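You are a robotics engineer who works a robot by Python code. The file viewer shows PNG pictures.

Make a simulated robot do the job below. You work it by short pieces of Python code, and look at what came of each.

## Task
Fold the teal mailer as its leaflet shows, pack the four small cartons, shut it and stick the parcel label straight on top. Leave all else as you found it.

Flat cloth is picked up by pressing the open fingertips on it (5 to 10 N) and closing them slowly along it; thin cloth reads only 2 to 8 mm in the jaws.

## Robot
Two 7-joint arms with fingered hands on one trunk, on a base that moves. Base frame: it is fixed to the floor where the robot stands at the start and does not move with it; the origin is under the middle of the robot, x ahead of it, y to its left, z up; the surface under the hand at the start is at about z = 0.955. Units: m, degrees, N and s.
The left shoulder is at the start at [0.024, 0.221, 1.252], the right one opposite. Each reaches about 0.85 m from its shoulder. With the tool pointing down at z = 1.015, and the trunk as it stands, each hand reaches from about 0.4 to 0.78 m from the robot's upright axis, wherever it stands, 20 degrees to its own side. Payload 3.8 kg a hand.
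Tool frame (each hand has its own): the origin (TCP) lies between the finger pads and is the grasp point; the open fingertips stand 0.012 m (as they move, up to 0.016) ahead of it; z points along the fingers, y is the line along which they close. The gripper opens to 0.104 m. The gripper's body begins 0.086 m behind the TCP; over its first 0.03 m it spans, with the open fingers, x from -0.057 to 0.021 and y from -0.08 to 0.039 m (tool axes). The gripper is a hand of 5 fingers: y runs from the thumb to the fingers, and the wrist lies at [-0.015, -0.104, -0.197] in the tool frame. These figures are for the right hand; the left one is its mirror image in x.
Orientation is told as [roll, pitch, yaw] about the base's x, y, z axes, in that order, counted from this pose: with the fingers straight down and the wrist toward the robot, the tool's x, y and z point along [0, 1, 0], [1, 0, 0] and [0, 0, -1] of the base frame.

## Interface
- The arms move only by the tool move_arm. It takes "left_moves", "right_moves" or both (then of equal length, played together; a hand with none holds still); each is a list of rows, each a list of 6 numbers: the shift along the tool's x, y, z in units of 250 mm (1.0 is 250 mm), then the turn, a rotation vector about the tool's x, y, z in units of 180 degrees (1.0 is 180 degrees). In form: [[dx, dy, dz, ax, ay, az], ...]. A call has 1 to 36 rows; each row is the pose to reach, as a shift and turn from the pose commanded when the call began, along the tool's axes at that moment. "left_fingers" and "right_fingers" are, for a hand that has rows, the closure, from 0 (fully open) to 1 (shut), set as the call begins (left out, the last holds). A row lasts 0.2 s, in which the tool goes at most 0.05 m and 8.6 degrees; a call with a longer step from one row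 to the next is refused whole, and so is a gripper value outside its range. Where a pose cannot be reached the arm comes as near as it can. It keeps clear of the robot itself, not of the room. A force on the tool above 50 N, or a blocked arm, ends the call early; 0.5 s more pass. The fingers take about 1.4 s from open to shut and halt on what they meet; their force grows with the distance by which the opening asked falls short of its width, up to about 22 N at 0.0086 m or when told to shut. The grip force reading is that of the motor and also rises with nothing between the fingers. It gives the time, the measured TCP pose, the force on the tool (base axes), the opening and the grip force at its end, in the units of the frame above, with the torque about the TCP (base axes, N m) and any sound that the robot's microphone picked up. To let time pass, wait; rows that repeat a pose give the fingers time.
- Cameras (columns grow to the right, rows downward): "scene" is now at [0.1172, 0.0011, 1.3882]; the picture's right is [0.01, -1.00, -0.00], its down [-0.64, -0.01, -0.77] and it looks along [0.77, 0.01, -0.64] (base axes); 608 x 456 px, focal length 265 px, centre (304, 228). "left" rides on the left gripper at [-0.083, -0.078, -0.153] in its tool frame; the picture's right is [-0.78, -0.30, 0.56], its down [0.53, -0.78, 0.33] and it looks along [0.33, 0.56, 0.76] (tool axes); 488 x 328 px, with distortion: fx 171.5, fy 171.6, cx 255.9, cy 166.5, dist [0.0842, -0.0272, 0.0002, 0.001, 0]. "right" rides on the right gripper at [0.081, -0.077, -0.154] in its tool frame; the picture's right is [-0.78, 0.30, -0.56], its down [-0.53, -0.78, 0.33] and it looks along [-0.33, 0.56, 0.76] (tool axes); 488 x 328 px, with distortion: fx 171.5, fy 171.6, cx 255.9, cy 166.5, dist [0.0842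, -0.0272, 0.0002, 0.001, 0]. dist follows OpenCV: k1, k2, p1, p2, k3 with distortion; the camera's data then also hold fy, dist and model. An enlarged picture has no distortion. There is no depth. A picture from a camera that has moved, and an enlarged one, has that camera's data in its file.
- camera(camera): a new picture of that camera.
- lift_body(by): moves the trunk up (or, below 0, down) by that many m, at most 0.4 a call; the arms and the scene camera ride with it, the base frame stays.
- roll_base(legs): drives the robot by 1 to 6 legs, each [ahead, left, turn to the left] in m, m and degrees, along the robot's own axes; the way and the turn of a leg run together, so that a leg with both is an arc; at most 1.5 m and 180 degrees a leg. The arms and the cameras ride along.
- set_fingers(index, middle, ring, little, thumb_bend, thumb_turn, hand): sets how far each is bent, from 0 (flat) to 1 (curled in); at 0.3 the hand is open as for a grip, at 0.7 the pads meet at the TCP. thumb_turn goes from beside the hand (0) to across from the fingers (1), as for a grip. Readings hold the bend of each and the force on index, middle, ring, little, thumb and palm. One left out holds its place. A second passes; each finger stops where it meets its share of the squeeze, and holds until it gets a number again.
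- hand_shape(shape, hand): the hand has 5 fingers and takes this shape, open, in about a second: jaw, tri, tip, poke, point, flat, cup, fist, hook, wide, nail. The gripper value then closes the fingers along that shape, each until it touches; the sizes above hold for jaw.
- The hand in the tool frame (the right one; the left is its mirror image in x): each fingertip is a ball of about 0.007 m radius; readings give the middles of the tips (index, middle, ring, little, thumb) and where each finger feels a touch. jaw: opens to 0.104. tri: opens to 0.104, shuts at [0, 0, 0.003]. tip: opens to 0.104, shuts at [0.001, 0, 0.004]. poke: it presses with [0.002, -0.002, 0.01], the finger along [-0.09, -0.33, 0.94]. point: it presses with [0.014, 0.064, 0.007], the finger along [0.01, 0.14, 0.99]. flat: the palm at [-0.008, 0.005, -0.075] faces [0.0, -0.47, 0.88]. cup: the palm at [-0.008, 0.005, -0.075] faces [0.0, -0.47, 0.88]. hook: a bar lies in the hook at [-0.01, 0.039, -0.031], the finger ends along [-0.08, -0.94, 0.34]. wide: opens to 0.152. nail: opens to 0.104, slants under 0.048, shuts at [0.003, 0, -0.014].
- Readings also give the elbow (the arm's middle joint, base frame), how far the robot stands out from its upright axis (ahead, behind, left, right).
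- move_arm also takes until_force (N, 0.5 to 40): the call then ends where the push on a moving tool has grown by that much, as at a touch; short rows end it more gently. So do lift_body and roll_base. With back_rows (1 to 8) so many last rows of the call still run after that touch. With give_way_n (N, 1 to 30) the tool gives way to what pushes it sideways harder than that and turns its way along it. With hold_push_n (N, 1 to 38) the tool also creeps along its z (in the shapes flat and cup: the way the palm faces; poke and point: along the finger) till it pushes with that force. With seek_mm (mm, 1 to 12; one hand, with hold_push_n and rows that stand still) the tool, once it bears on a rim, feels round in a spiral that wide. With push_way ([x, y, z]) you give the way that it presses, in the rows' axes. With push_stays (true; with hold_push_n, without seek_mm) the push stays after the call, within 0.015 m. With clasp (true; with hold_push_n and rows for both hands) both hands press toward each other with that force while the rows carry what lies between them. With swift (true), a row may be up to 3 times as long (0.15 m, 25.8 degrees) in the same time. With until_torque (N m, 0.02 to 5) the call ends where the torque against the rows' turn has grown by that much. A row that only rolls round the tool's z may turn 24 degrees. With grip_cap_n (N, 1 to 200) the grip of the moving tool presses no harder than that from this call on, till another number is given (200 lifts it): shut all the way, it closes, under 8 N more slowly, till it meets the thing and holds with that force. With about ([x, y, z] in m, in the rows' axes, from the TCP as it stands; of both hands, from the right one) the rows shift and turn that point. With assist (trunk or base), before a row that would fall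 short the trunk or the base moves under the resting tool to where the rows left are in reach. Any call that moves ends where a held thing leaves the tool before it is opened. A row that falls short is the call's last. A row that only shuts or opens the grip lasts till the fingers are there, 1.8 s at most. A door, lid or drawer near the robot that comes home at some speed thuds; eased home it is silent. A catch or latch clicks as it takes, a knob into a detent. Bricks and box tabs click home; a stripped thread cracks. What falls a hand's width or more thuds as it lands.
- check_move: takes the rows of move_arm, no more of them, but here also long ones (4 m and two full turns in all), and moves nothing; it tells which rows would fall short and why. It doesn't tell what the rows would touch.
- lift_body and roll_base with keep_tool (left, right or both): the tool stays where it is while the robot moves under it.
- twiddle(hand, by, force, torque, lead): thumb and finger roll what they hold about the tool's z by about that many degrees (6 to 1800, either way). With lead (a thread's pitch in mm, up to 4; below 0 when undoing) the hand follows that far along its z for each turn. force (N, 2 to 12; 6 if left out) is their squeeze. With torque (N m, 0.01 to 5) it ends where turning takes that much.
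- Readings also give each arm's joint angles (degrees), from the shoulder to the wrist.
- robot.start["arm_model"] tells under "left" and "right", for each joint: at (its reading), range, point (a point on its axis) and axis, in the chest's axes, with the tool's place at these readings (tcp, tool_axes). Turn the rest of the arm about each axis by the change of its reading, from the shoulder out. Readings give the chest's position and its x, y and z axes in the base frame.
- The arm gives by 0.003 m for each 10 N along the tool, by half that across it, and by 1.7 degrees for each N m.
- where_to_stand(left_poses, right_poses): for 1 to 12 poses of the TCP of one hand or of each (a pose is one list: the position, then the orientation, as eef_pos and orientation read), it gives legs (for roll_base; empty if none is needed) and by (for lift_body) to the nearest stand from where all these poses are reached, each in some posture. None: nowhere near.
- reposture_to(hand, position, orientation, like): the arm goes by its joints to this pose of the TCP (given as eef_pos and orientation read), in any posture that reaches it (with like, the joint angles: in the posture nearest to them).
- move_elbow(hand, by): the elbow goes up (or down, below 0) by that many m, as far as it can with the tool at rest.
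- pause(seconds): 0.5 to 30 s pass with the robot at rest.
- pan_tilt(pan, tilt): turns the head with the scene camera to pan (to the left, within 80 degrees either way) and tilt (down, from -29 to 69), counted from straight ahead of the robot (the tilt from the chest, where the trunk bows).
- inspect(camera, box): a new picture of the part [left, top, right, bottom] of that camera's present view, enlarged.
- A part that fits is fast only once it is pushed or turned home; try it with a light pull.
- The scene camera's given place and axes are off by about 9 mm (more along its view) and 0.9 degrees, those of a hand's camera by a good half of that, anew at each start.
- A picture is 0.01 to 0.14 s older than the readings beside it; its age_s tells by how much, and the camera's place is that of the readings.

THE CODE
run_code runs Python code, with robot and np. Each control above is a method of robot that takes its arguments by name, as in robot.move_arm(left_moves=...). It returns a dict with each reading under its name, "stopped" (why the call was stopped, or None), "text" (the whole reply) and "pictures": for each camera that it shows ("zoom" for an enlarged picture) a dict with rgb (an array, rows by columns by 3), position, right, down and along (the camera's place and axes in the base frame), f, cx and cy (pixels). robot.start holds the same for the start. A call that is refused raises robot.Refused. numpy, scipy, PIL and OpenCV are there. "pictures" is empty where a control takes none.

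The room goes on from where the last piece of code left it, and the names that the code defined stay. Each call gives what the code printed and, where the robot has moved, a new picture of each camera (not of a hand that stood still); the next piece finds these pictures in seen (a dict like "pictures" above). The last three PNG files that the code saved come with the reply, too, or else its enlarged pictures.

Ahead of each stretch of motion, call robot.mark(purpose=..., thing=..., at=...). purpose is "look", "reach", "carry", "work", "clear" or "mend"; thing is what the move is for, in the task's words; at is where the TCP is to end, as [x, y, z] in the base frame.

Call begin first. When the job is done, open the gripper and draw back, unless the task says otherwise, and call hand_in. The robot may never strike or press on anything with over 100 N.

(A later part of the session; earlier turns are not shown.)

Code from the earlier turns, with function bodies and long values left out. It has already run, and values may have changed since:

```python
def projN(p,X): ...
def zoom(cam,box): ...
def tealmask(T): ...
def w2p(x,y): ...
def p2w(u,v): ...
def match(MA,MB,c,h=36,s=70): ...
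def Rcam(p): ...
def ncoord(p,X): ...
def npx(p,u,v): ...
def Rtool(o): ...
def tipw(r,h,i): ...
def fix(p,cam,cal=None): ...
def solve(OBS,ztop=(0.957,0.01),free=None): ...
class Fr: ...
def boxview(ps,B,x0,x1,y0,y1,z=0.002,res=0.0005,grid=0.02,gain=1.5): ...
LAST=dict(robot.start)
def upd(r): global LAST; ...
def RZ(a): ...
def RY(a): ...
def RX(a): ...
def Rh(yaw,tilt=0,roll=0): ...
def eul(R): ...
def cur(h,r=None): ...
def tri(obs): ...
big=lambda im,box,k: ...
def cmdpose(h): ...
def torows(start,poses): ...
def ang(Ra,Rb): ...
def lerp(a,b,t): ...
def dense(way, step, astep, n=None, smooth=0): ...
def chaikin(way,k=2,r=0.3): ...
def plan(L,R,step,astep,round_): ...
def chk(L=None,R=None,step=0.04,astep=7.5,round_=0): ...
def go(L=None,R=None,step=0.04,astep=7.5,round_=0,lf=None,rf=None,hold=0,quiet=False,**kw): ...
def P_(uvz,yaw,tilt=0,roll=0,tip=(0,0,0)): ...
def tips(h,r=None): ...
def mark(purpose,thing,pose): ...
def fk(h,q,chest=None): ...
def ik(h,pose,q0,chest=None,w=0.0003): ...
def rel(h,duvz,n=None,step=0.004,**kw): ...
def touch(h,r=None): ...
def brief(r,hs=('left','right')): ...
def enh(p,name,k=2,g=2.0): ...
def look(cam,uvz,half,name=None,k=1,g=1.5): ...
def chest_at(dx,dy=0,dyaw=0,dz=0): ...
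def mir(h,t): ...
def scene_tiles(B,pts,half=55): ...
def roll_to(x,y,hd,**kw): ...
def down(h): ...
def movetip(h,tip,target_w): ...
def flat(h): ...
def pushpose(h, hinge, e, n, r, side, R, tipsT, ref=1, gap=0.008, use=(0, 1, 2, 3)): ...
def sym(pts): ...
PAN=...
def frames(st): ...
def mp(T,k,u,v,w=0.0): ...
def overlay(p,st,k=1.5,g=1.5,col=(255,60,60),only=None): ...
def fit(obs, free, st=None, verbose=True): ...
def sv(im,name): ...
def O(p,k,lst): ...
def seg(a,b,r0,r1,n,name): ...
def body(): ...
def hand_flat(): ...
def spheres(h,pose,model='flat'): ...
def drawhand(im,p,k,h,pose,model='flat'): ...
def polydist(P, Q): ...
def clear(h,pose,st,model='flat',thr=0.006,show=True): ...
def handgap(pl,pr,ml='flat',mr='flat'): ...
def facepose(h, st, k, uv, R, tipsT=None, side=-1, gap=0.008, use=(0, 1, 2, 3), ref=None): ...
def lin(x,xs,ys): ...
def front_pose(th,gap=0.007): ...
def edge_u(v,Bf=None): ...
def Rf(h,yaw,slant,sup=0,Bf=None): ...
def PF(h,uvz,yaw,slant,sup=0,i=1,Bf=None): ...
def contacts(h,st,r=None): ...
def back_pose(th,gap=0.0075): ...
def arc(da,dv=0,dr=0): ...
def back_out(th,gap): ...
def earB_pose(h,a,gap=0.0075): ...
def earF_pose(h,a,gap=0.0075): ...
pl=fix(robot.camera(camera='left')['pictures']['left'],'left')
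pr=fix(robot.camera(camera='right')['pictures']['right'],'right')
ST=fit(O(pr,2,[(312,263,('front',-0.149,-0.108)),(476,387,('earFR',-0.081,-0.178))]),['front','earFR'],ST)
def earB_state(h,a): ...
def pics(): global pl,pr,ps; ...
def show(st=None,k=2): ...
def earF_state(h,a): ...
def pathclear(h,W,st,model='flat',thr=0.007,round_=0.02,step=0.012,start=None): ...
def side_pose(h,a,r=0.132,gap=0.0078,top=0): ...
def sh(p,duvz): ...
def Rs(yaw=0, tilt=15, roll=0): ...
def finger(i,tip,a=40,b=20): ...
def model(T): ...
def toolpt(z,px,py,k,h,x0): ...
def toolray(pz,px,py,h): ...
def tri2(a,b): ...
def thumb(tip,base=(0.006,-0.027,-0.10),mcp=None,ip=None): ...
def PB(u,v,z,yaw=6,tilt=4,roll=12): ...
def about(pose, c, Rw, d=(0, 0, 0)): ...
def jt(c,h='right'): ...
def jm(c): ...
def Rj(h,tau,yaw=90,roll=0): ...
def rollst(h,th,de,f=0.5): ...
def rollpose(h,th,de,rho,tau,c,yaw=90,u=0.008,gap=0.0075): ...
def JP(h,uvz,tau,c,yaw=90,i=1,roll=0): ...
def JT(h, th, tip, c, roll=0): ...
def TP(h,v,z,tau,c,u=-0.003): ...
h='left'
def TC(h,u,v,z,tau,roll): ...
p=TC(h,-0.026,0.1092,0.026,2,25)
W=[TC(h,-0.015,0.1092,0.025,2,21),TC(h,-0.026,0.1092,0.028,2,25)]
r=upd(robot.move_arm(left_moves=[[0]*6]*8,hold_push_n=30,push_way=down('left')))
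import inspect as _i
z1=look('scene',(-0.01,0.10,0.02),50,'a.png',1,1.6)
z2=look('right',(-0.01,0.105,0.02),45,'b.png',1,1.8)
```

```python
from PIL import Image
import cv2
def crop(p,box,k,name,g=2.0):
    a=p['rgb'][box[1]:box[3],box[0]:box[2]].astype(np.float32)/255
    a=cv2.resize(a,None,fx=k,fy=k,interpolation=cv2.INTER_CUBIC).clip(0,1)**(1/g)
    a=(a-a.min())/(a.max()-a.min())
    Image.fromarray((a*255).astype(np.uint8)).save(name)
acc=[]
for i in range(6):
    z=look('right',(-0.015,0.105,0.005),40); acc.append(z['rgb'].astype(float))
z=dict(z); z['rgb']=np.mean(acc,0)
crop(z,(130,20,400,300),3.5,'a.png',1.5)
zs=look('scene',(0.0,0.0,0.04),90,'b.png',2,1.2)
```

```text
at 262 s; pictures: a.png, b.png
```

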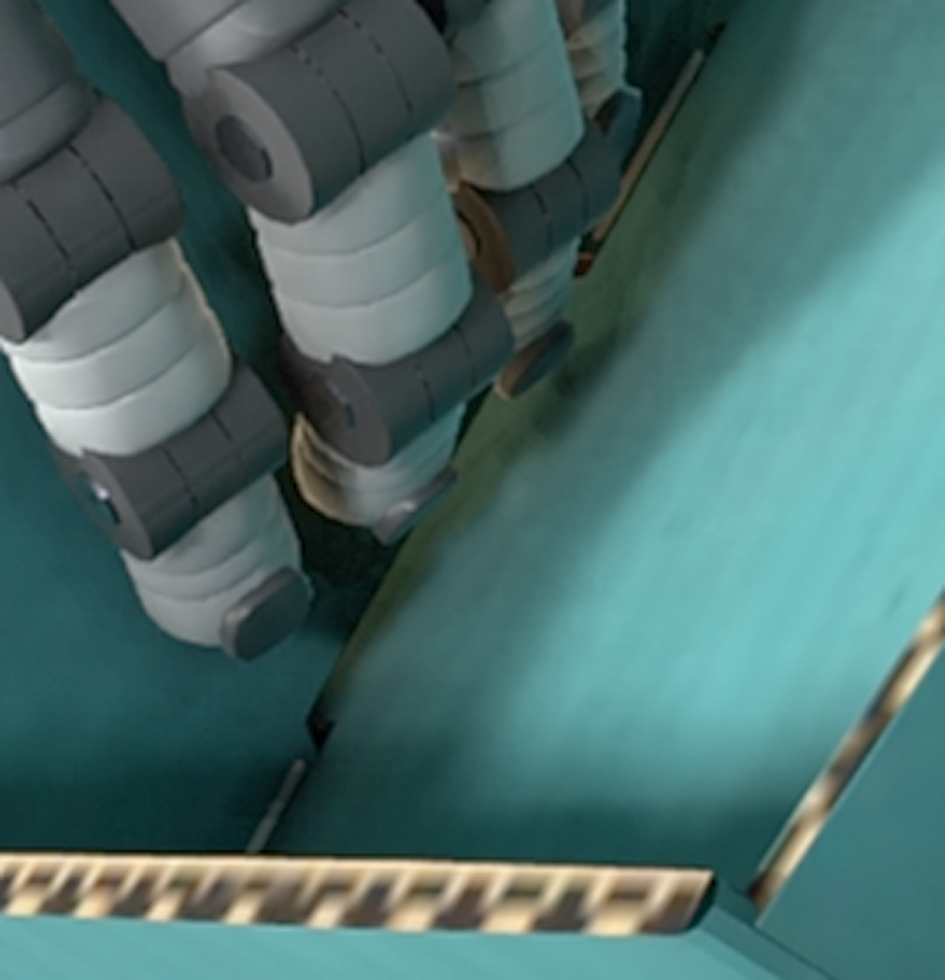

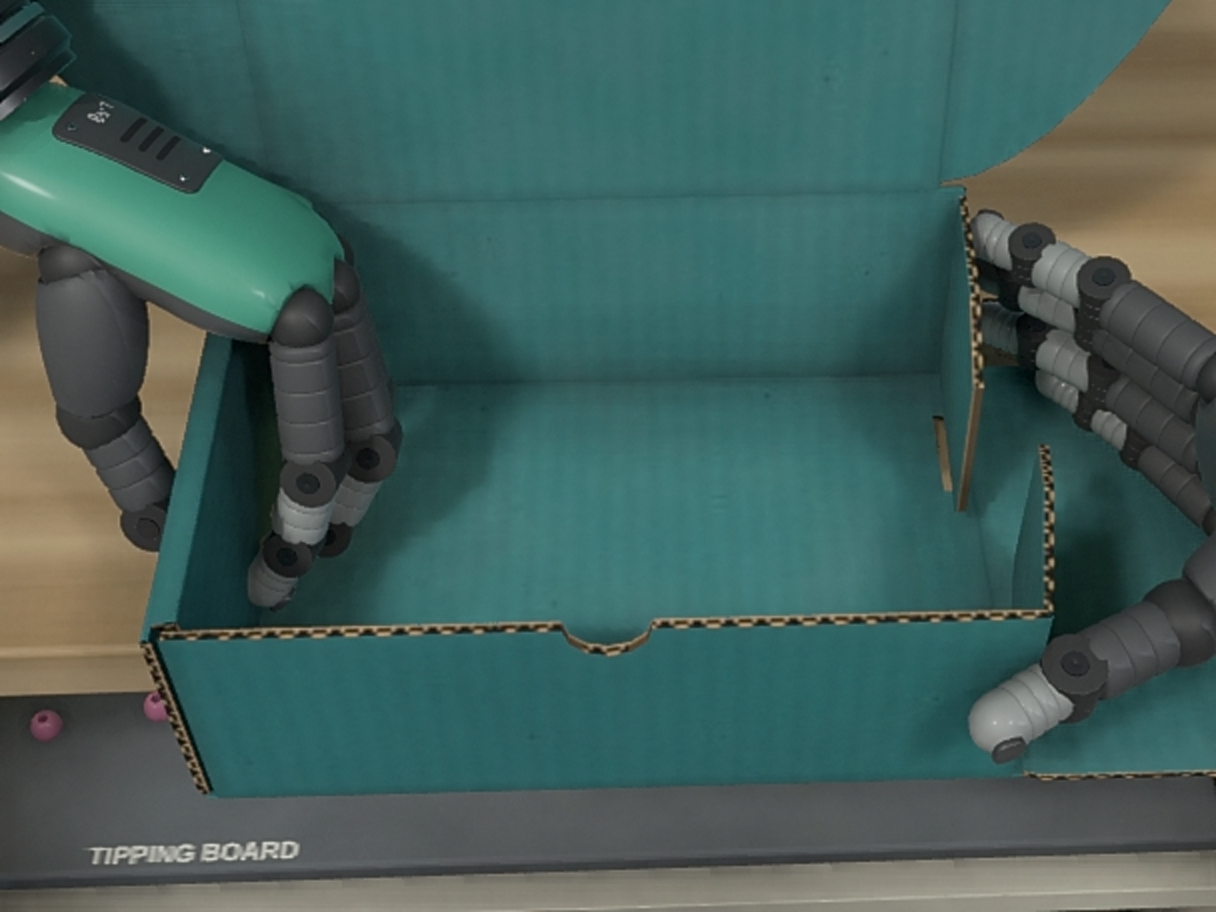

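```python
LOG=[]
_upd0=upd
def upd(r):
    LOG.append(r.get('text',''))
    return _upd0(r)
mark('work','left inner wall of the mailer',cur('left'))
r=upd(robot.move_arm(left_moves=[[0]*6]*4,left_fingers=1.0,grip_cap_n=22))
print(r['text'])
acc=[]
for i in range(6):
    z=look('right',(-0.015,0.105,0.005),40); acc.append(z['rgb'].astype(float))
z=dict(z); z['rgb']=np.mean(acc,0)
crop(z,(130,20,400,300),3.5,'a.png',1.5)
```

```text
time_s: 263.3
left_eef_pos: [0.3631, 0.2824, 0.9777]
left_orientation: [-23.2, -1.3, -96.7]
left_wrist_force: [0.5, 0.4, 28.7]
left_mean force: [2.08, -0.68, 28.88]
left_moment: [0.14, -1.38, -0.4]
left_opening: 0.0066
left_grip_force: 21.5
left_shape: jaw
left_bend: [0.69, 0.69, 0.69, 0.7, 0.67, 1.0]
left_finger forces: [11.4, 4.8, 1.1, 0.3, 22.0, 18.3]
left_fingertips: [[-0.0069, 0.0091, 0.004], [0.0107, 0.0087, 0.0025], [0.0267, 0.0106, -0.0014], [0.0425, 0.0088, -0.0119], [-0.0003, -0.0092, 0.002]]
left_touch: [[-0.0067, 0.0046, 0.0045], [0.0106, 0.0031, 0.0028], [0.0267, 0.0043, -0.0013], [0.043, 0.0045, -0.012], [-0.0008, -0.0048, 0.0019]]
left_joint angles: [51.0, 40.7, -48.4, 88.0, 102.7, -92.1, -44.6]
left_elbow: [0.2, 0.5719, 1.1116]
right_eef_pos: [0.3379, 0.0799, 0.9966]
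right_orientation: [80.3, -4.1, -6.1]
right_wrist_force: [0.2, -0.5, 14.6]
right_mean force: [0.5, -0.31, 14.45]
right_moment: [-1.07, -0.36, 0.39]
right_opening: 0.1492
right_grip_force: 8.7
right_shape: fingers
right_bend: [0.04, 0.04, 0.04, 0.0, 0.22, 0.92]
right_finger forces: [0.5, 0.1, 0.0, 5.6, 3.0, 8.9]
right_fingertips: [[0.0107, 0.0914, -0.0195], [-0.011, 0.1011, -0.0149], [-0.032, 0.0929, -0.0189], [-0.0451, 0.0769, -0.0378], [0.0141, -0.0717, -0.004]]
right_touch: [[0.0124, 0.0916, -0.0137], -, -, [-0.0543, 0.0364, -0.0699], [0.0115, -0.058, -0.0142]]
right_joint angles: [-8.1, 45.6, -17.3, 116.6, 119.5, -22.5, -1.9]
right_elbow: [-0.0888, -0.2219, 1.045]
left joints allow a turn about the tool's z of: [100.0, -230.0]
trunk travel left (down, up): [-0.327, 0.13]
robot x, y, heading: [-0.0554, 0.2025, -6.7]
stands out: [0.555, 0.377, 0.474, 0.503]
chest position: [-0.0734, 0.2031, 1.2568]
chest axes: [[0.9926, -0.1138, -0.0422], [0.1139, 0.9935, 0.0004], [0.0419, -0.0052, 0.9991]]
head pan, tilt: [0.1, 44.9]
at 263 s; pictures: scene, a.png
```

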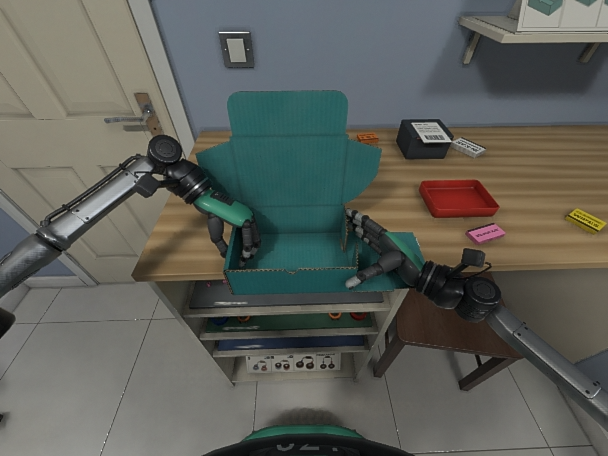

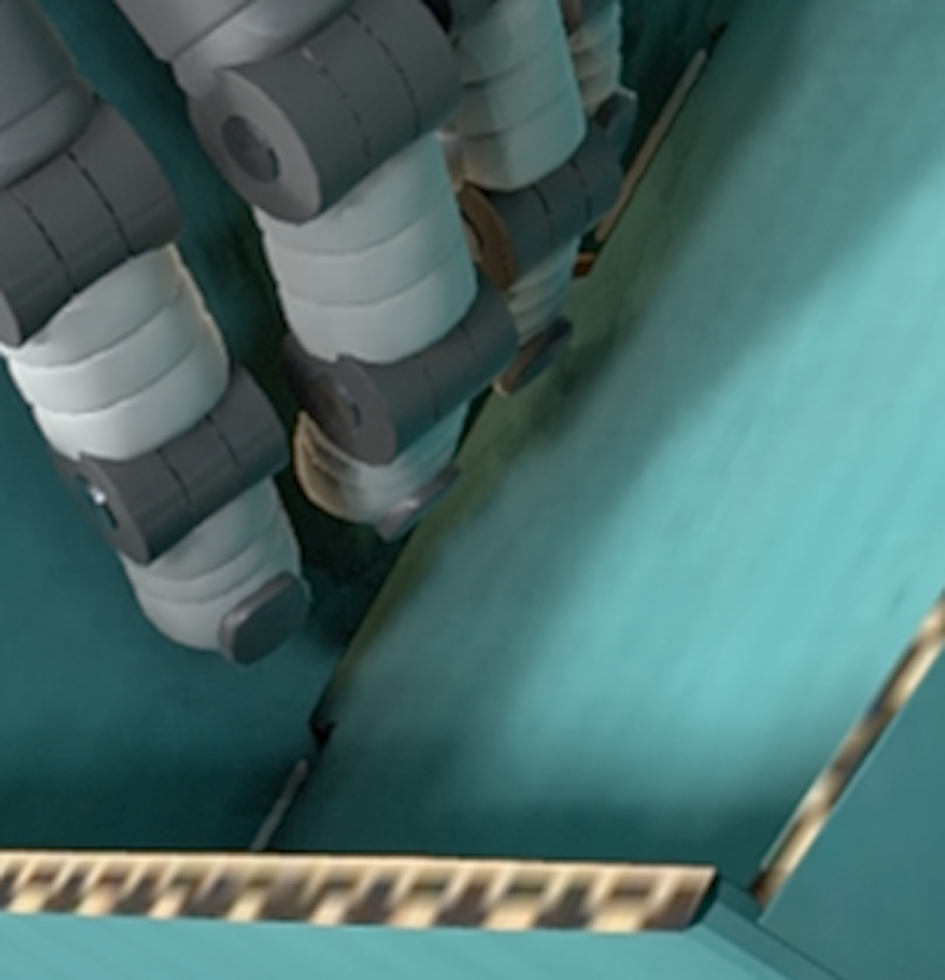

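```python
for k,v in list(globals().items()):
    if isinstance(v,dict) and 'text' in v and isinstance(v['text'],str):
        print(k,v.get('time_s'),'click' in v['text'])
obs=O(zs,2,[(1053,610,'front',-0.149,-0.108),(160,635,'front',-0.149,0.108),(608,650,'front',-0.138,0),(207,795,'sideL',-0.0755,0.112),(146,645,'sideL',-0.0755,0.187),
 (1028,775,'sideR',-0.0755,-0.112),(1200,772,('sideR',-0.0755,-0.112),('sideR',-0.0755,-0.18)) ,(962,187,'back',0.1485,-0.108),(980,385,'earBR',0.131,-0.178),(962,510,'earBR',0.079,-0.178),(1045,447,'earFR',-0.131,-0.178)][:6]) if False else None
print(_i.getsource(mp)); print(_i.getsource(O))
```

```text
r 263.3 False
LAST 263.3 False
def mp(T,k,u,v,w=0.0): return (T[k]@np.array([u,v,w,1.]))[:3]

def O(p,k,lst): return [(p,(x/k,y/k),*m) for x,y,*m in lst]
at 263 s; pictures: none, as the robot has not moved
```

```python
obs=O(zs,2,[(1053,610,('front',-0.149,-0.108)),(160,635,('front',-0.149,0.108)),(608,650,('front',-0.138,0)),(207,795,('sideL',-0.0755,0.112)),(146,645,('sideL',-0.0755,0.187)),
 (1028,775,('sideR',-0.0755,-0.112)),(1200,772,('sideR',-0.0755,-0.112),('sideR',-0.0755,-0.18)) ,(962,187,('back',0.1485,-0.108)),(980,385,('earBR',0.131,-0.178)),(962,510,('earBR',0.079,-0.178)),(1045,447,('earFR',-0.131,-0.178)),
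 (600,381,('base',0.0737,0.1),('base',0.0737,-0.1)),(900,375,('base',0.0737,0.1),('base',0.0737,-0.1)),(400,202,('back',0.1485,0.1),('back',0.1485,-0.1))])
st=fit(obs,['x','y','yaw','front','back','earFR','earBR','sideL'])
st2=fit(obs,['x','y','z','yaw','pitch','front','back','earFR','earBR','sideL'])
sv(overlay(zs,st,2),'a.png')
pics(); sv(overlay(pl,st,2),'b.png');sv(overlay(pr,st,2),'c.png')
```

```text
{'x': 0.3619, 'y': 0.174, 'yaw': -5.1, 'front': 90.6, 'back': 83.2, 'earFR': 79.2, 'earBR': 93.3, 'sideL': 90.0} res mm [0.7 0.3 0.4 0.9 0.5 0.6 0.2 0.4 0.5 1.1 1.  0.3 0.2 0.5]
{'x': 0.3618, 'y': 0.174, 'z': 0.9569, 'yaw': -5.1, 'pitch': -0.1, 'front': 90.7, 'back': 83.2, 'earFR': 79.2, 'earBR': 93.4, 'sideL': 90.0} res mm [0.8 0.3 0.4 1.  0.3 0.6 0.2 0.4 0.5 1.1 0.9 0.1 0.3 0.6]
at 263 s; pictures: a.png, b.png, c.png
```

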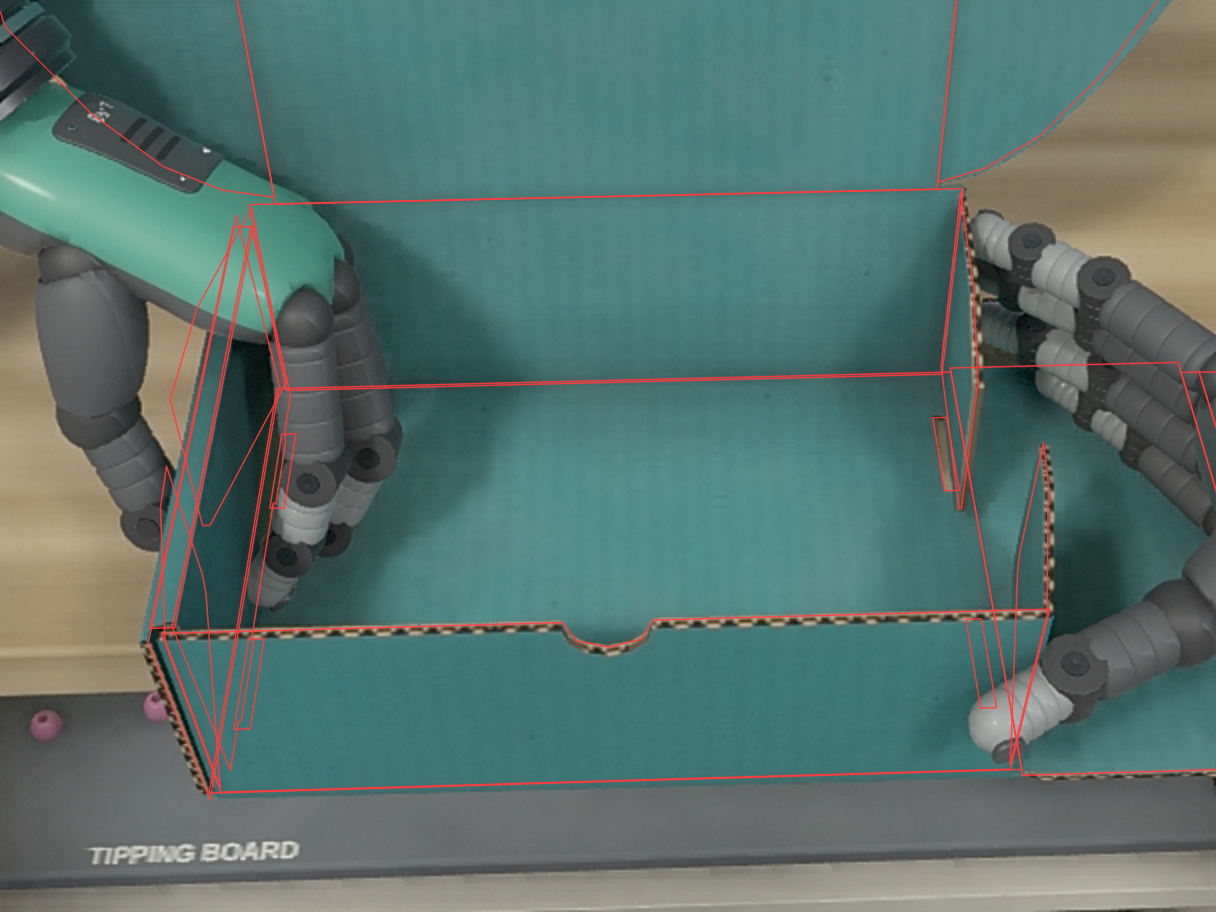

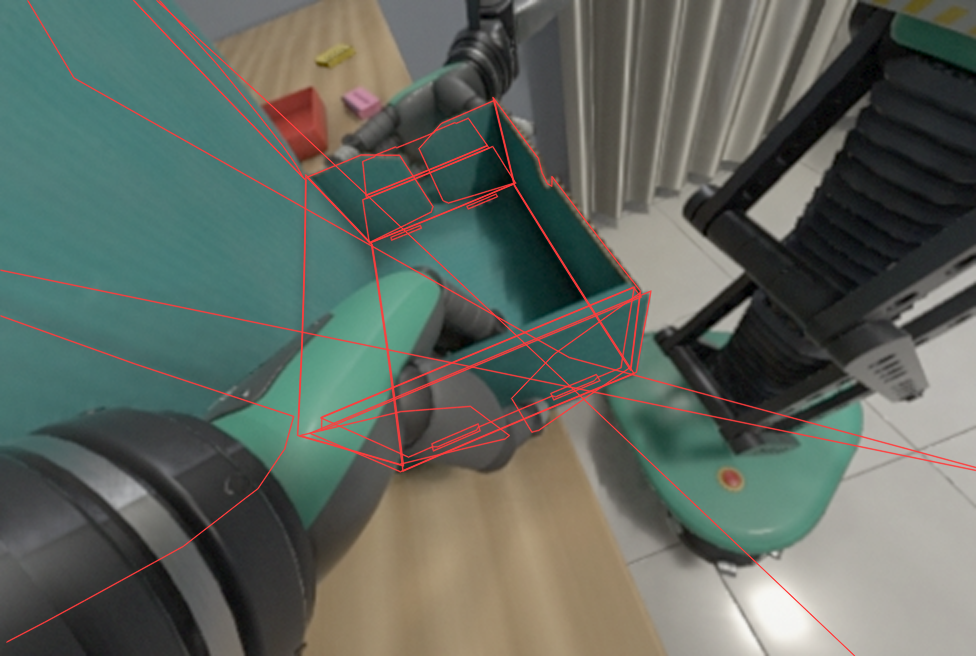

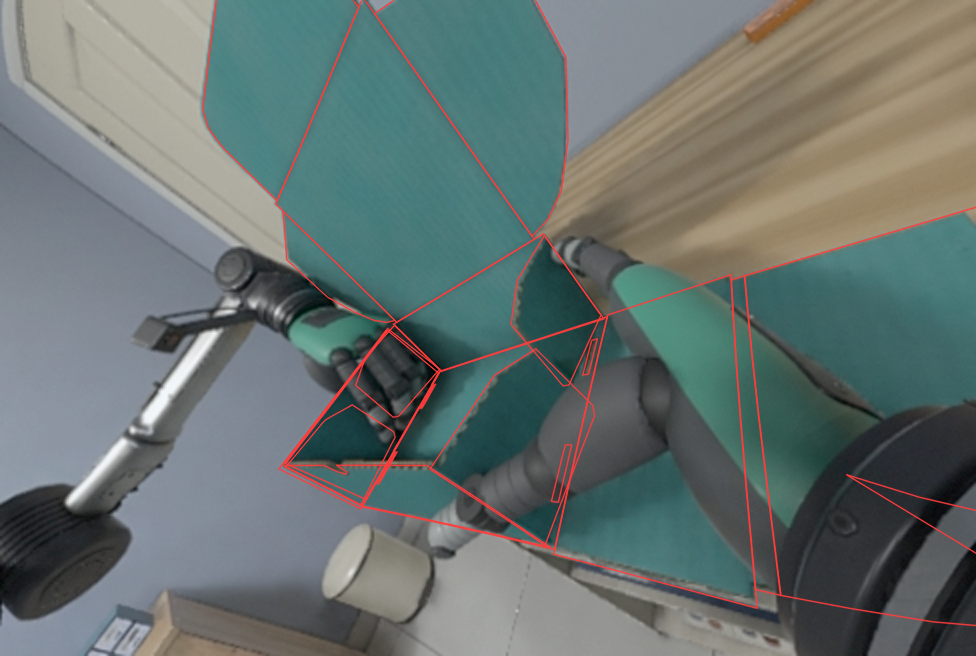

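```python
ST.update(st); ST.update(earFL=90.,earBL=90.)
B=Fr(ST['x'],ST['y'],ST['yaw'])
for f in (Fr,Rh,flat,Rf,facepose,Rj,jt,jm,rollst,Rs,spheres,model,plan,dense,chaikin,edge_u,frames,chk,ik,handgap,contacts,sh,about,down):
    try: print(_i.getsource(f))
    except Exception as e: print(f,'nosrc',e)
print([round(edge_u(v),4) for v in (-0.27,-0.11,0,0.11)])
```

```text
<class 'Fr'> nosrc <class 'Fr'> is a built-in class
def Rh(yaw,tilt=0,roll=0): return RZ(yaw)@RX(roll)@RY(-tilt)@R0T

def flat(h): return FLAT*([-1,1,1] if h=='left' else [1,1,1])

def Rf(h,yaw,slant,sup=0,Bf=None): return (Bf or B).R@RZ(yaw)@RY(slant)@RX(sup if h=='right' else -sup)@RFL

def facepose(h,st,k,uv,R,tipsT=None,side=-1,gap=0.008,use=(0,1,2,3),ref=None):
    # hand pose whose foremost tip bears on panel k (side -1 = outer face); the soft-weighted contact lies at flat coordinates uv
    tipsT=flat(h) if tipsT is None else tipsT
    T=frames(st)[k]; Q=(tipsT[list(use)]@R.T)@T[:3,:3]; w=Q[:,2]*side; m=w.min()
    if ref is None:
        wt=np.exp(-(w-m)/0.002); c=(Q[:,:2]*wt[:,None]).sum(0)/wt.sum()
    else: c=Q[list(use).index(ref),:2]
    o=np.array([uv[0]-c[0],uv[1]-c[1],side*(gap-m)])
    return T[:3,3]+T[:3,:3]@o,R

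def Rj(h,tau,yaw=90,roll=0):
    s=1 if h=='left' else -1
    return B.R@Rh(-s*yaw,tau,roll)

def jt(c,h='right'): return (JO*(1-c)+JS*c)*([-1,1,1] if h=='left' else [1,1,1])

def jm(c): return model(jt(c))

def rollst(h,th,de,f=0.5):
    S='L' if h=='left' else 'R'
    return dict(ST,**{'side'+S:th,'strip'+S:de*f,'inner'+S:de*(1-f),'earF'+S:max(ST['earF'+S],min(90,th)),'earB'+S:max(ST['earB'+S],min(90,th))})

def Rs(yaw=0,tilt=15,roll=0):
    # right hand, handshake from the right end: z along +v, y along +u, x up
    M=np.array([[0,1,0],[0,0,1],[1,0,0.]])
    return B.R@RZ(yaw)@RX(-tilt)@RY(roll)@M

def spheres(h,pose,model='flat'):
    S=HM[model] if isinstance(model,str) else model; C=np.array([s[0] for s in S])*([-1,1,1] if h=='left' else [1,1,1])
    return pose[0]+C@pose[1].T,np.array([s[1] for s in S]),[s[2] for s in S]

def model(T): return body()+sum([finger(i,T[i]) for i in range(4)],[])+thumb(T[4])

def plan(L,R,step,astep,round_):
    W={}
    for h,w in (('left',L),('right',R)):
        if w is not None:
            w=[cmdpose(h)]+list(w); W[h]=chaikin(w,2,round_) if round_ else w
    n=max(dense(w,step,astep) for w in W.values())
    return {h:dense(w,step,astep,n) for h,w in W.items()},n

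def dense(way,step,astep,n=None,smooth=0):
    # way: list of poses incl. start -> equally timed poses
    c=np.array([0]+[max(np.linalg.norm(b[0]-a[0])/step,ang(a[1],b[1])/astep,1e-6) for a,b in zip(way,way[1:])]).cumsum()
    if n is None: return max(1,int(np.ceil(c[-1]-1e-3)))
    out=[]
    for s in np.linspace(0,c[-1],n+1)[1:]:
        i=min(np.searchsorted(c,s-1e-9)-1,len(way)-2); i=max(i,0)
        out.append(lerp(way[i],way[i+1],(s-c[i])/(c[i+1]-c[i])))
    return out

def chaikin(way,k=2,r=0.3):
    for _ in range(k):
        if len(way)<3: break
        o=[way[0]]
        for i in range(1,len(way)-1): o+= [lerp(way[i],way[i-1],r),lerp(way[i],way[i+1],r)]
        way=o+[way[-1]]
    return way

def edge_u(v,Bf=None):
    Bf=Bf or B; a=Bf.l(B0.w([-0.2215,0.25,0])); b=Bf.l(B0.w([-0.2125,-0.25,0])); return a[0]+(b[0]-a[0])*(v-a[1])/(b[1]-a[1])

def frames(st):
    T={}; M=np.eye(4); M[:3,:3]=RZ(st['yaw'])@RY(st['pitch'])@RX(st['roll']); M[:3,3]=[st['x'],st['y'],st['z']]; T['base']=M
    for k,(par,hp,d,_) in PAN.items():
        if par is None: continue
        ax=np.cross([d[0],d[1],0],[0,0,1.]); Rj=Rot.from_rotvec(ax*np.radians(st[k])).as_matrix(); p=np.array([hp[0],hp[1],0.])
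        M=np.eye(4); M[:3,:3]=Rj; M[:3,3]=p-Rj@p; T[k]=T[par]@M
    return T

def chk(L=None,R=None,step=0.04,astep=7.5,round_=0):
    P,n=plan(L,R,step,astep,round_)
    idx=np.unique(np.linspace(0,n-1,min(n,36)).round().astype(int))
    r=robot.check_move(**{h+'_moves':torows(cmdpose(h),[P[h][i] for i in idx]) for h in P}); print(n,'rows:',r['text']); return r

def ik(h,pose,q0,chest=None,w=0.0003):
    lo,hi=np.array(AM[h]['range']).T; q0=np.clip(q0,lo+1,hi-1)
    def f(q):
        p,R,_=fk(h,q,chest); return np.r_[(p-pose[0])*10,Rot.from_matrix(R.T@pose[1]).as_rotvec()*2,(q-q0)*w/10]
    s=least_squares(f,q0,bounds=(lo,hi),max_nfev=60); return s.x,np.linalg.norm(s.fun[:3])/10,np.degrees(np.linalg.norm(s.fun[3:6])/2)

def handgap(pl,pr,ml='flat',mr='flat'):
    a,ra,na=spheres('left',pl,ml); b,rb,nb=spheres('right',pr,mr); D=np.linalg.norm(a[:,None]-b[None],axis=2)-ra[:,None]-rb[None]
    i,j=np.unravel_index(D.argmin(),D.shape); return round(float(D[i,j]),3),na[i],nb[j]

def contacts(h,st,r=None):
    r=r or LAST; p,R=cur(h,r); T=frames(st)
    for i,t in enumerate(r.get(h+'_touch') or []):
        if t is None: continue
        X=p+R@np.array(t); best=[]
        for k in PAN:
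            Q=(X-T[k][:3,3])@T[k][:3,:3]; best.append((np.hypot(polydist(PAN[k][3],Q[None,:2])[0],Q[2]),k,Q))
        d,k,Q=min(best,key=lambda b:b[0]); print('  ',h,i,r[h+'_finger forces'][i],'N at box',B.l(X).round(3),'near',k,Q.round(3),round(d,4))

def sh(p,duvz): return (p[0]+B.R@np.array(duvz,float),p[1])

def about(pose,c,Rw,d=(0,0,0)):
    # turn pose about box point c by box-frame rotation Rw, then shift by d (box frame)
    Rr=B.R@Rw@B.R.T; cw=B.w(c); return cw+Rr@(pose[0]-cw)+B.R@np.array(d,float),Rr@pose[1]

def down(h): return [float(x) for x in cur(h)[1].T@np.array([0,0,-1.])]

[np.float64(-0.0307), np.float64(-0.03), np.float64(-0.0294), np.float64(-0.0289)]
at 263 s; pictures: none, as the robot has not moved
```

```python
h='right'
p0=cur(h)
ST0=dict(ST,earBR=80.,earFR=79.)
S0,_=side_pose(h,0)
print('S0 tips',B.l(S0[0]+flat(h)@S0[1].T).round(3))
print('ang',ang(p0[1],S0[1]))
mNow=model(np.array(LAST['right_fingertips']))
W1=[sh(p0,(-0.002,-0.025,0.018)), lerp(sh(p0,(-0.02,-0.08,0.05)),sh(S0,(-0.04,-0.03,0.07)),0.5), sh(S0,(-0.045,-0.02,0.06))]
print('tcp',[B.l(w[0]).round(3) for w in W1])
pathclear(h,W1,ST0,mNow,thr=0.008,round_=0.25)
print('flat at end'); clear(h,W1[-1],ST0,'flat',thr=0.03); clear(h,W1[-1],ST0,mNow,thr=0.03)
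W2=[sh(S0,(-0.045,-0.012,-0.012)),sh(S0,(-0.004,0,-0.012))]
print('W2'); pathclear(h,W2,ST0,'flat',thr=0.008,round_=0.25,start=W1[-1])
A=[0,4,8,14,20,30,40,50,60,70,80,90,100,108,115]
for a in A:
    ps_,st_=side_pose(h,a); st_=dict(st_,earFR=max(79,min(a,115)),earBR=max(80,min(a,115)))
    print(a,B.l(ps_[0]).round(3),end=''); clear(h,ps_,st_,'flat',thr=0.008)
chk(R=W1+W2+[side_pose(h,a)[0] for a in A])
```

```text
S0 tips [[-0.089 -0.228 -0.012]
 [-0.066 -0.236 -0.006]
 [-0.06  -0.258 -0.007]
 [-0.064 -0.291 -0.014]
 [-0.141 -0.235 -0.014]]
ang 80.14578459329012
tcp [array([-0.018, -0.121,  0.06 ]), array([-0.101, -0.241,  0.037]), array([-0.171, -0.295, -0.027])]
0 [-0.016 -0.105  0.047] {'front/thumb': 3, 'back/middle': 8, 'earFR/thumb': 3, 'earBR/index': 6, 'earBR/middle': 8, 'sideR/palm': 2, 'sideR/little': 2, 'stripR/palm': 1, 'stripR/little': 2, 'innerR/palm': 2, 'innerR/little': 2, 'table/palm': 3}
1 [-0.019 -0.114  0.052] {'innerR/palm': 8}
flat at end
    
    
W2
0 [-0.126 -0.275 -0.087]    innerR/ring 1 [-0.067, -0.263, -0.009] innerR/middle 0 [-0.066, -0.236, -0.008]
4 [-0.124 -0.28  -0.078]    innerR/ring 2  innerR/middle 0 [-0.064, -0.239, -0.008]
8 [-0.121 -0.283 -0.069]    innerR/ring 4  innerR/middle 0 [-0.063, -0.241, -0.008]
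14 [-0.113 -0.286 -0.055]    innerR/ring 6  innerR/middle 0 [-0.058, -0.243, -0.008]
20 [-0.104 -0.287 -0.041]    innerR/index 6  innerR/ring 8  innerR/middle 0 [-0.052, -0.243, -0.008]
30 [-0.09  -0.287 -0.017]    innerR/index 4  innerR/middle 0 [-0.042, -0.243, -0.008]
40 [-0.075 -0.282  0.005]    innerR/index 5  innerR/middle 0 [-0.033, -0.243, -0.008]
50 [-0.062 -0.274  0.025]    innerR/index 7  innerR/middle 0 [-0.027, -0.243, -0.008]
60 [-0.055 -0.261  0.044]    innerR/index 7  innerR/middle 0 [-0.023, -0.243, -0.008]
70 [-0.047 -0.246  0.06 ]    innerR/middle 0 [-0.019, -0.243, -0.008]
80 [-0.039 -0.229  0.072]    innerR/middle 0 [-0.014, -0.243, -0.008]
90 [-0.03  -0.211  0.08 ]    innerR/middle 0 [-0.01, -0.243, -0.008]
100 [-0.029 -0.193  0.089]    innerR/middle 0 [-0.01, -0.243, -0.008]
108 [-0.027 -0.178  0.094]    innerR/middle 0 [-0.01, -0.243, -0.008]
115 [-0.025 -0.165  0.096]    innerR/middle 0 [-0.01, -0.243, -0.008]
24 rows: every row is in reach
right fingertips at the last pose, as now bent (base frame): [[0.327, 0.099, 1.077], [0.35, 0.105, 1.073], [0.37, 0.094, 1.075], [0.381, 0.074, 1.092], [0.3, -0.059, 1.041]]
at 263 s; pictures: scene
```

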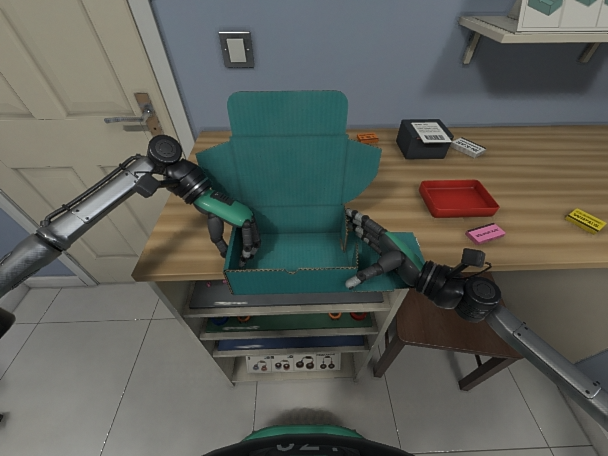

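```python
def sp(h,a):
    p,st=side_pose(h,a); return sh(p,(lin(a,[0,10,45],[0.010,0.008,0]),0,0)),st
S0,_=sp(h,0)
W1=[sh(p0,(-0.002,-0.025,0.018)), lerp(sh(p0,(-0.02,-0.08,0.05)),sh(S0,(-0.05,-0.03,0.07)),0.5), sh(S0,(-0.055,-0.02,0.05))]
W2=[sh(S0,(-0.055,-0.012,-0.012)),sh(S0,(-0.002,0,-0.010))]
pathclear(h,W2,ST0,'flat',thr=0.008,round_=0.25,start=W1[-1])
for a in (0,4,8,14,20,30):
    ps_,st_=sp(h,a); print(a,end=''); clear(h,ps_,st_,'flat',thr=0.012)
mark('reach','right side flap of the mailer',W2[-1])
r=go(R=W1,round_=0.25,step=0.035)
r=upd(robot.hand_shape(shape='flat',hand='right')); brief(r,['right'])
r=upd(robot.move_arm(left_moves=[[0]*6],left_fingers=1.0,grip_cap_n=4)); brief(r,['left'])
r=go(R=W2,round_=0.25,step=0.025)
print(B.l(cur('right')[0]+np.array(LAST['right_fingertips'])@cur('right')[1].T).round(3))
show(ST0)
```

```text
0    innerR/index 9  innerR/ring 1 [-0.057, -0.263, -0.009] innerR/middle -1 [-0.069, -0.247, -0.008]
4    innerR/index 8  innerR/ring 2  innerR/middle 0 [-0.055, -0.239, -0.008]
8    innerR/index 7  innerR/ring 4  innerR/middle 0 [-0.054, -0.241, -0.008]
14    innerR/index 5  innerR/ring 6  innerR/middle 0 [-0.051, -0.243, -0.008]
20    innerR/index 4  innerR/ring 8  innerR/middle 0 [-0.046, -0.243, -0.008]
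30    innerR/index 4  innerR/ring 10  innerR/middle 0 [-0.039, -0.243, -0.008]
STOPPED: stopped in row 3 (right hand): the held thing left the tool; the commanded pose is now the measured one
right t 264.3 box [-0.0242 -0.135   0.0485] ori [77.4, -6.5, -6.4] F [0.2 0.  0.2] ff [0.1, 0.0, 0.0, 0.1, 0.1, 0.0] op 0.1463 q [-16.9, 47.2, -6.2, 119.5, 122.0, -26.8, -6.1]
right t 265.2 box [-0.0256 -0.1339  0.0493] ori [77.5, -6.6, -6.4] F [0.3 0.4 0.9] ff [0.1, 0.1, 0.1, 0.0, 0.0, 0.1] op 0.0961 q [-16.9, 47.1, -6.3, 119.4, 122.0, -26.8, -6.1]
left t 266.0 box [-0.007   0.1066  0.0225] ori [-22.8, -1.3, -96.6] F [-1.1 -1.2  4.4] ff [4.1, 1.2, 0.3, 1.0, 6.4, 2.6] op 0.0081 q [51.0, 40.9, -48.1, 88.6, 102.5, -92.0, -44.6]
   touch [[-0.0078, 0.005, 0.0039], [0.0109, 0.004, 0.0027], None, [0.0429, 0.003, -0.0118], [-0.0004, -0.0052, 0.0025]]
right t 268.9 box [-0.1197 -0.2767 -0.0983] ori [0.1, -38.5, 37.2] F [ 0.3 -0.8  0.3] ff [0.0, 0.1, 0.1, 0.1, 0.1, 0.0] op 0.0961 q [-41.0, 22.4, 22.1, 113.5, 113.5, -52.1, -95.2]
[[-0.084 -0.228 -0.019]
 [-0.059 -0.237 -0.017]
 [-0.053 -0.26  -0.019]
 [-0.056 -0.292 -0.025]
 [-0.135 -0.237 -0.027]]
at 269 s; pictures: scene, right, a.png, b.png, c.png
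```

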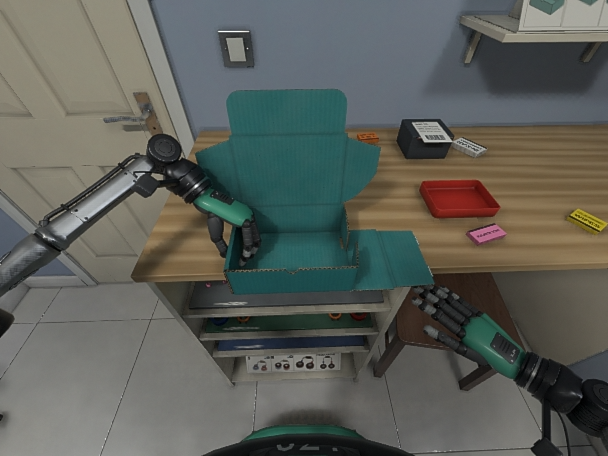

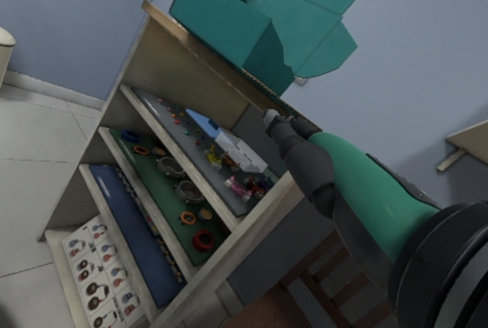

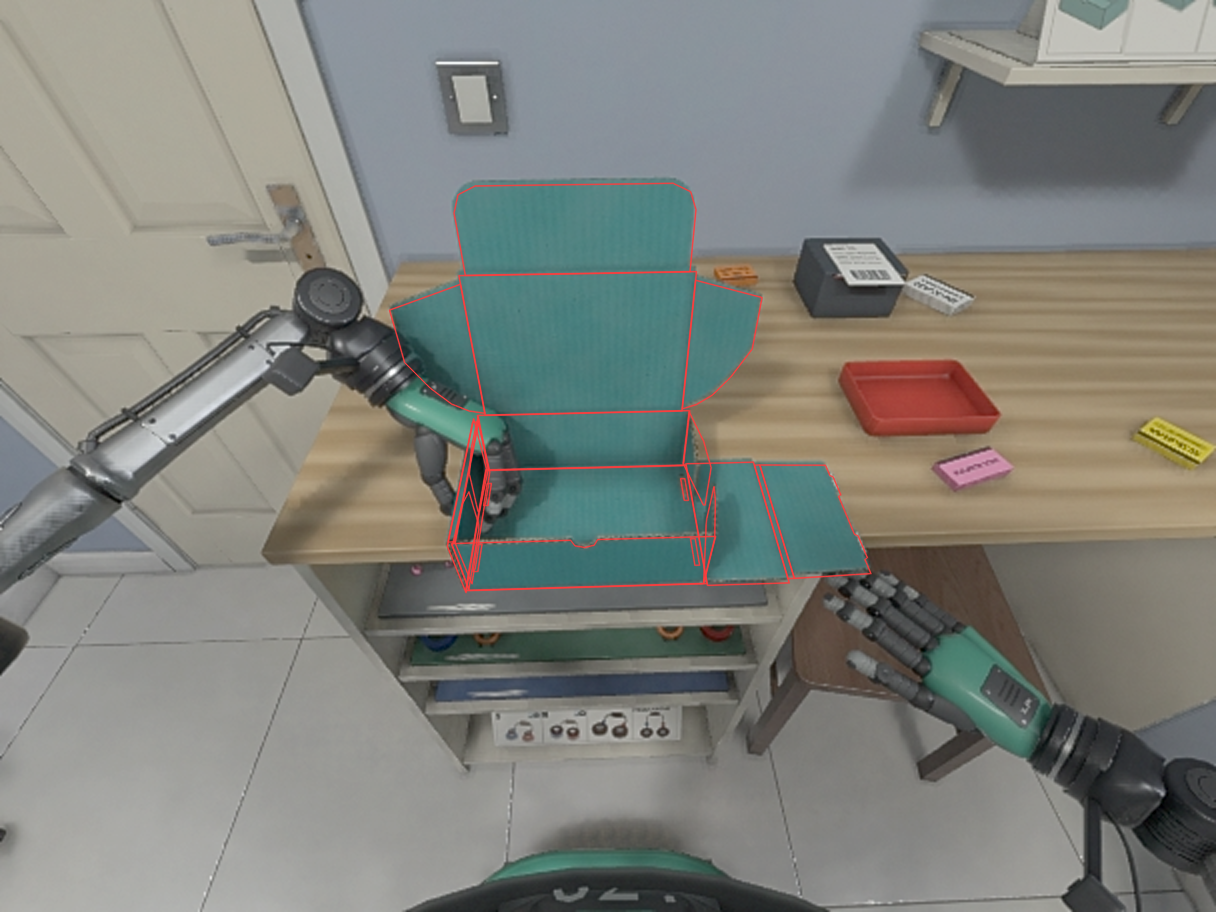

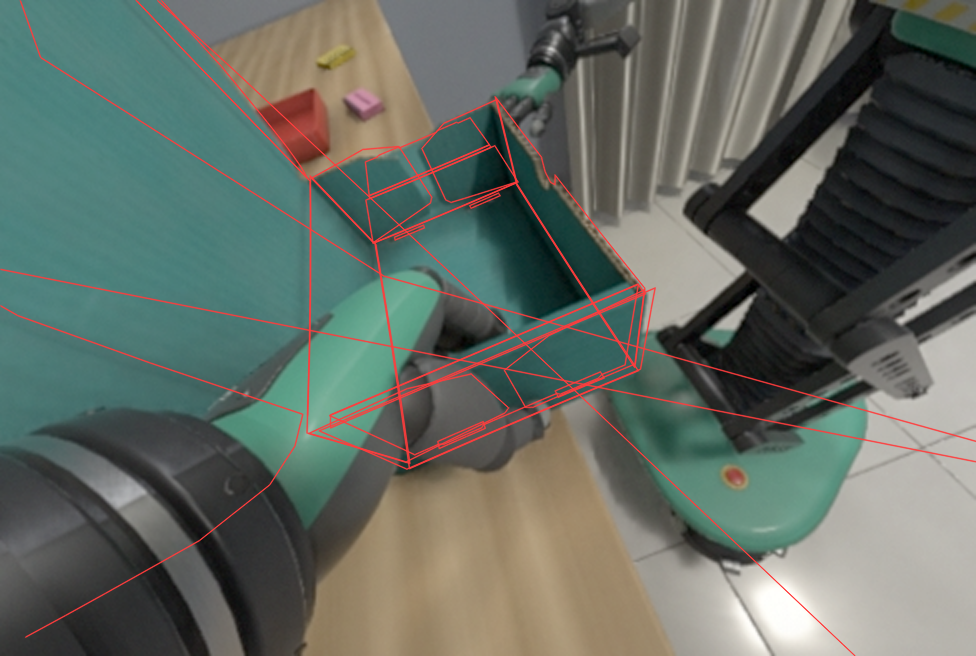

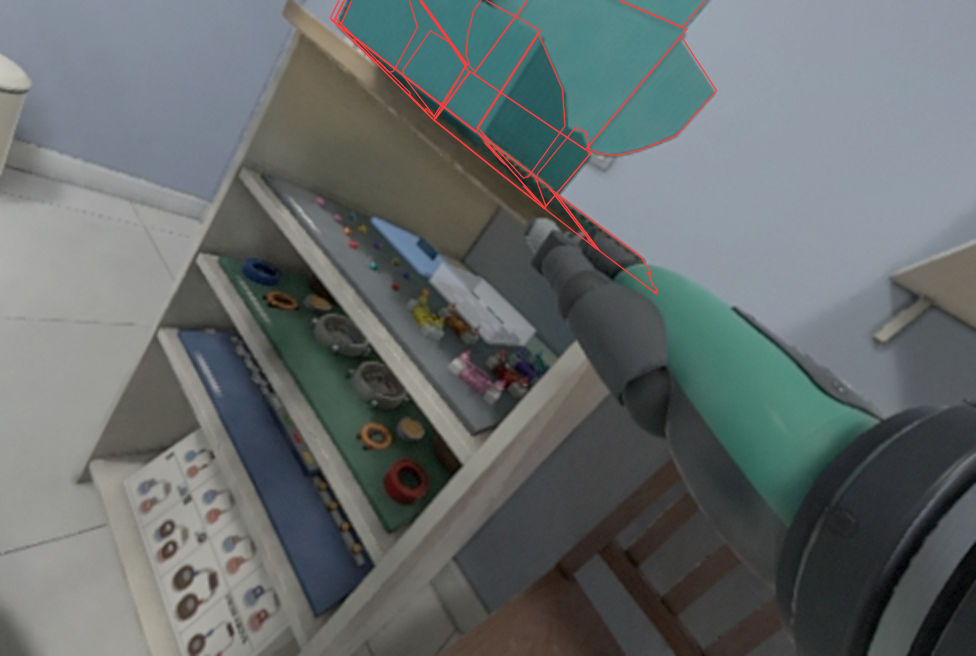

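```python
class Halt(Exception): pass
def go2(L=None,R=None,step=0.04,astep=7.5,round_=0,lf=None,rf=None,hold=0,quiet=False,retry=2,**kw):
    # like go, but carries on after a lost-contact stop and raises on any other stop
    P,n=plan(L,R,step,astep,round_)
    for h_ in P: P[h_]+=[P[h_][-1]]*hold
    n+=hold; a=0; first=True
    while a<n:
        left=n-a; k=int(np.ceil(left/36)); b=a+int(np.ceil(left/k))
        args={h_+'_moves':torows(cmdpose(h_),P[h_][a:b]) for h_ in P}
        if first:
            if lf is not None: args['left_fingers']=lf
            if rf is not None: args['right_fingers']=rf
        first=False
        r=upd(robot.move_arm(**args,**kw))
        extra=[l for l in r['text'].split('\n') if ('click' in l or 'sound' in l or 'thud' in l)]
        if extra: print('SOUND',extra)
        if r.get('stopped'):
            if 'left the tool' in r['stopped'] and retry>0:
                retry-=1; print('(lost contact, going on)',r['stopped'][:40])
                h_=list(P)[0] if len(P)==1 else ('right' if 'right hand' in r['stopped'] else 'left')
                c_=cur(h_); d=[np.linalg.norm(p[0]-c_[0])/0.04+ang(p[1],c_[1])/7.5 for p in P[h_][a:b]]
                i=int(np.argmin(d)); a=a+i+(1 if d[i]<0.15 else 0); continue
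            brief(r,list(P))
            if 'until_force' in kw or 'until_torque' in kw: return r
            raise Halt(r['stopped'])
        a=b
    if not quiet: brief(r,list(P))
    return r
mark('work','hold the mailer down',cur('left'))
r=rel('left',(0,0,-0.005),step=0.003)
mark('work','right side wall of the mailer',sp(h,98)[0])
r=go2(R=[sp(h,a)[0] for a in (0,4,8,14,20,30,40)],step=0.02)
brief(r,['left'])
show(dict(ST0,sideR=40))
```

```text
left t 269.7 box [-0.0059  0.1068  0.0218] ori [-22.3, -1.5, -96.8] F [ 0.5  1.3 14.6] ff [1.6, 0.6, 7.1, 0.4, 5.0, 3.3] op 0.0071 q [50.7, 40.9, -48.1, 88.7, 102.3, -91.6, -45.0]
   touch [[-0.0061, 0.0041, 0.004], [0.0105, 0.0034, 0.0042], [0.0312, 0.007, 0.0073], [0.0429, 0.0015, -0.0123], [-0.0009, -0.0057, 0.0028]]
right t 271.4 box [-0.0723 -0.2817  0.0057] ori [-0.3, -34.4, 60.5] F [-1.  -0.5 -1. ] ff [0.9, 0.1, 0.1, 0.0, 0.0, 0.0] op 0.0961 q [-25.1, 46.7, 21.2, 111.8, 118.9, -66.7, -79.2]
   touch [[0.0159, 0.1026, -0.0227], None, None, None, None]
left t 271.4 box [-0.0061  0.1068  0.0219] ori [-22.2, -1.7, -96.8] F [ 0.7 -0.  13.6] ff [1.5, 0.5, 9.4, 0.4, 4.7, 2.2] op 0.0072 q [50.6, 41.0, -47.9, 88.9, 102.5, -91.6, -45.0]
   touch [[-0.0066, 0.004, 0.0042], [0.0109, 0.0032, 0.0035], [0.0311, 0.0067, 0.0065], [0.0431, 0.0025, -0.0117], [-0.0012, -0.0067, 0.0031]]
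at 271 s; pictures: scene, right, a.png, b.png, c.png
```

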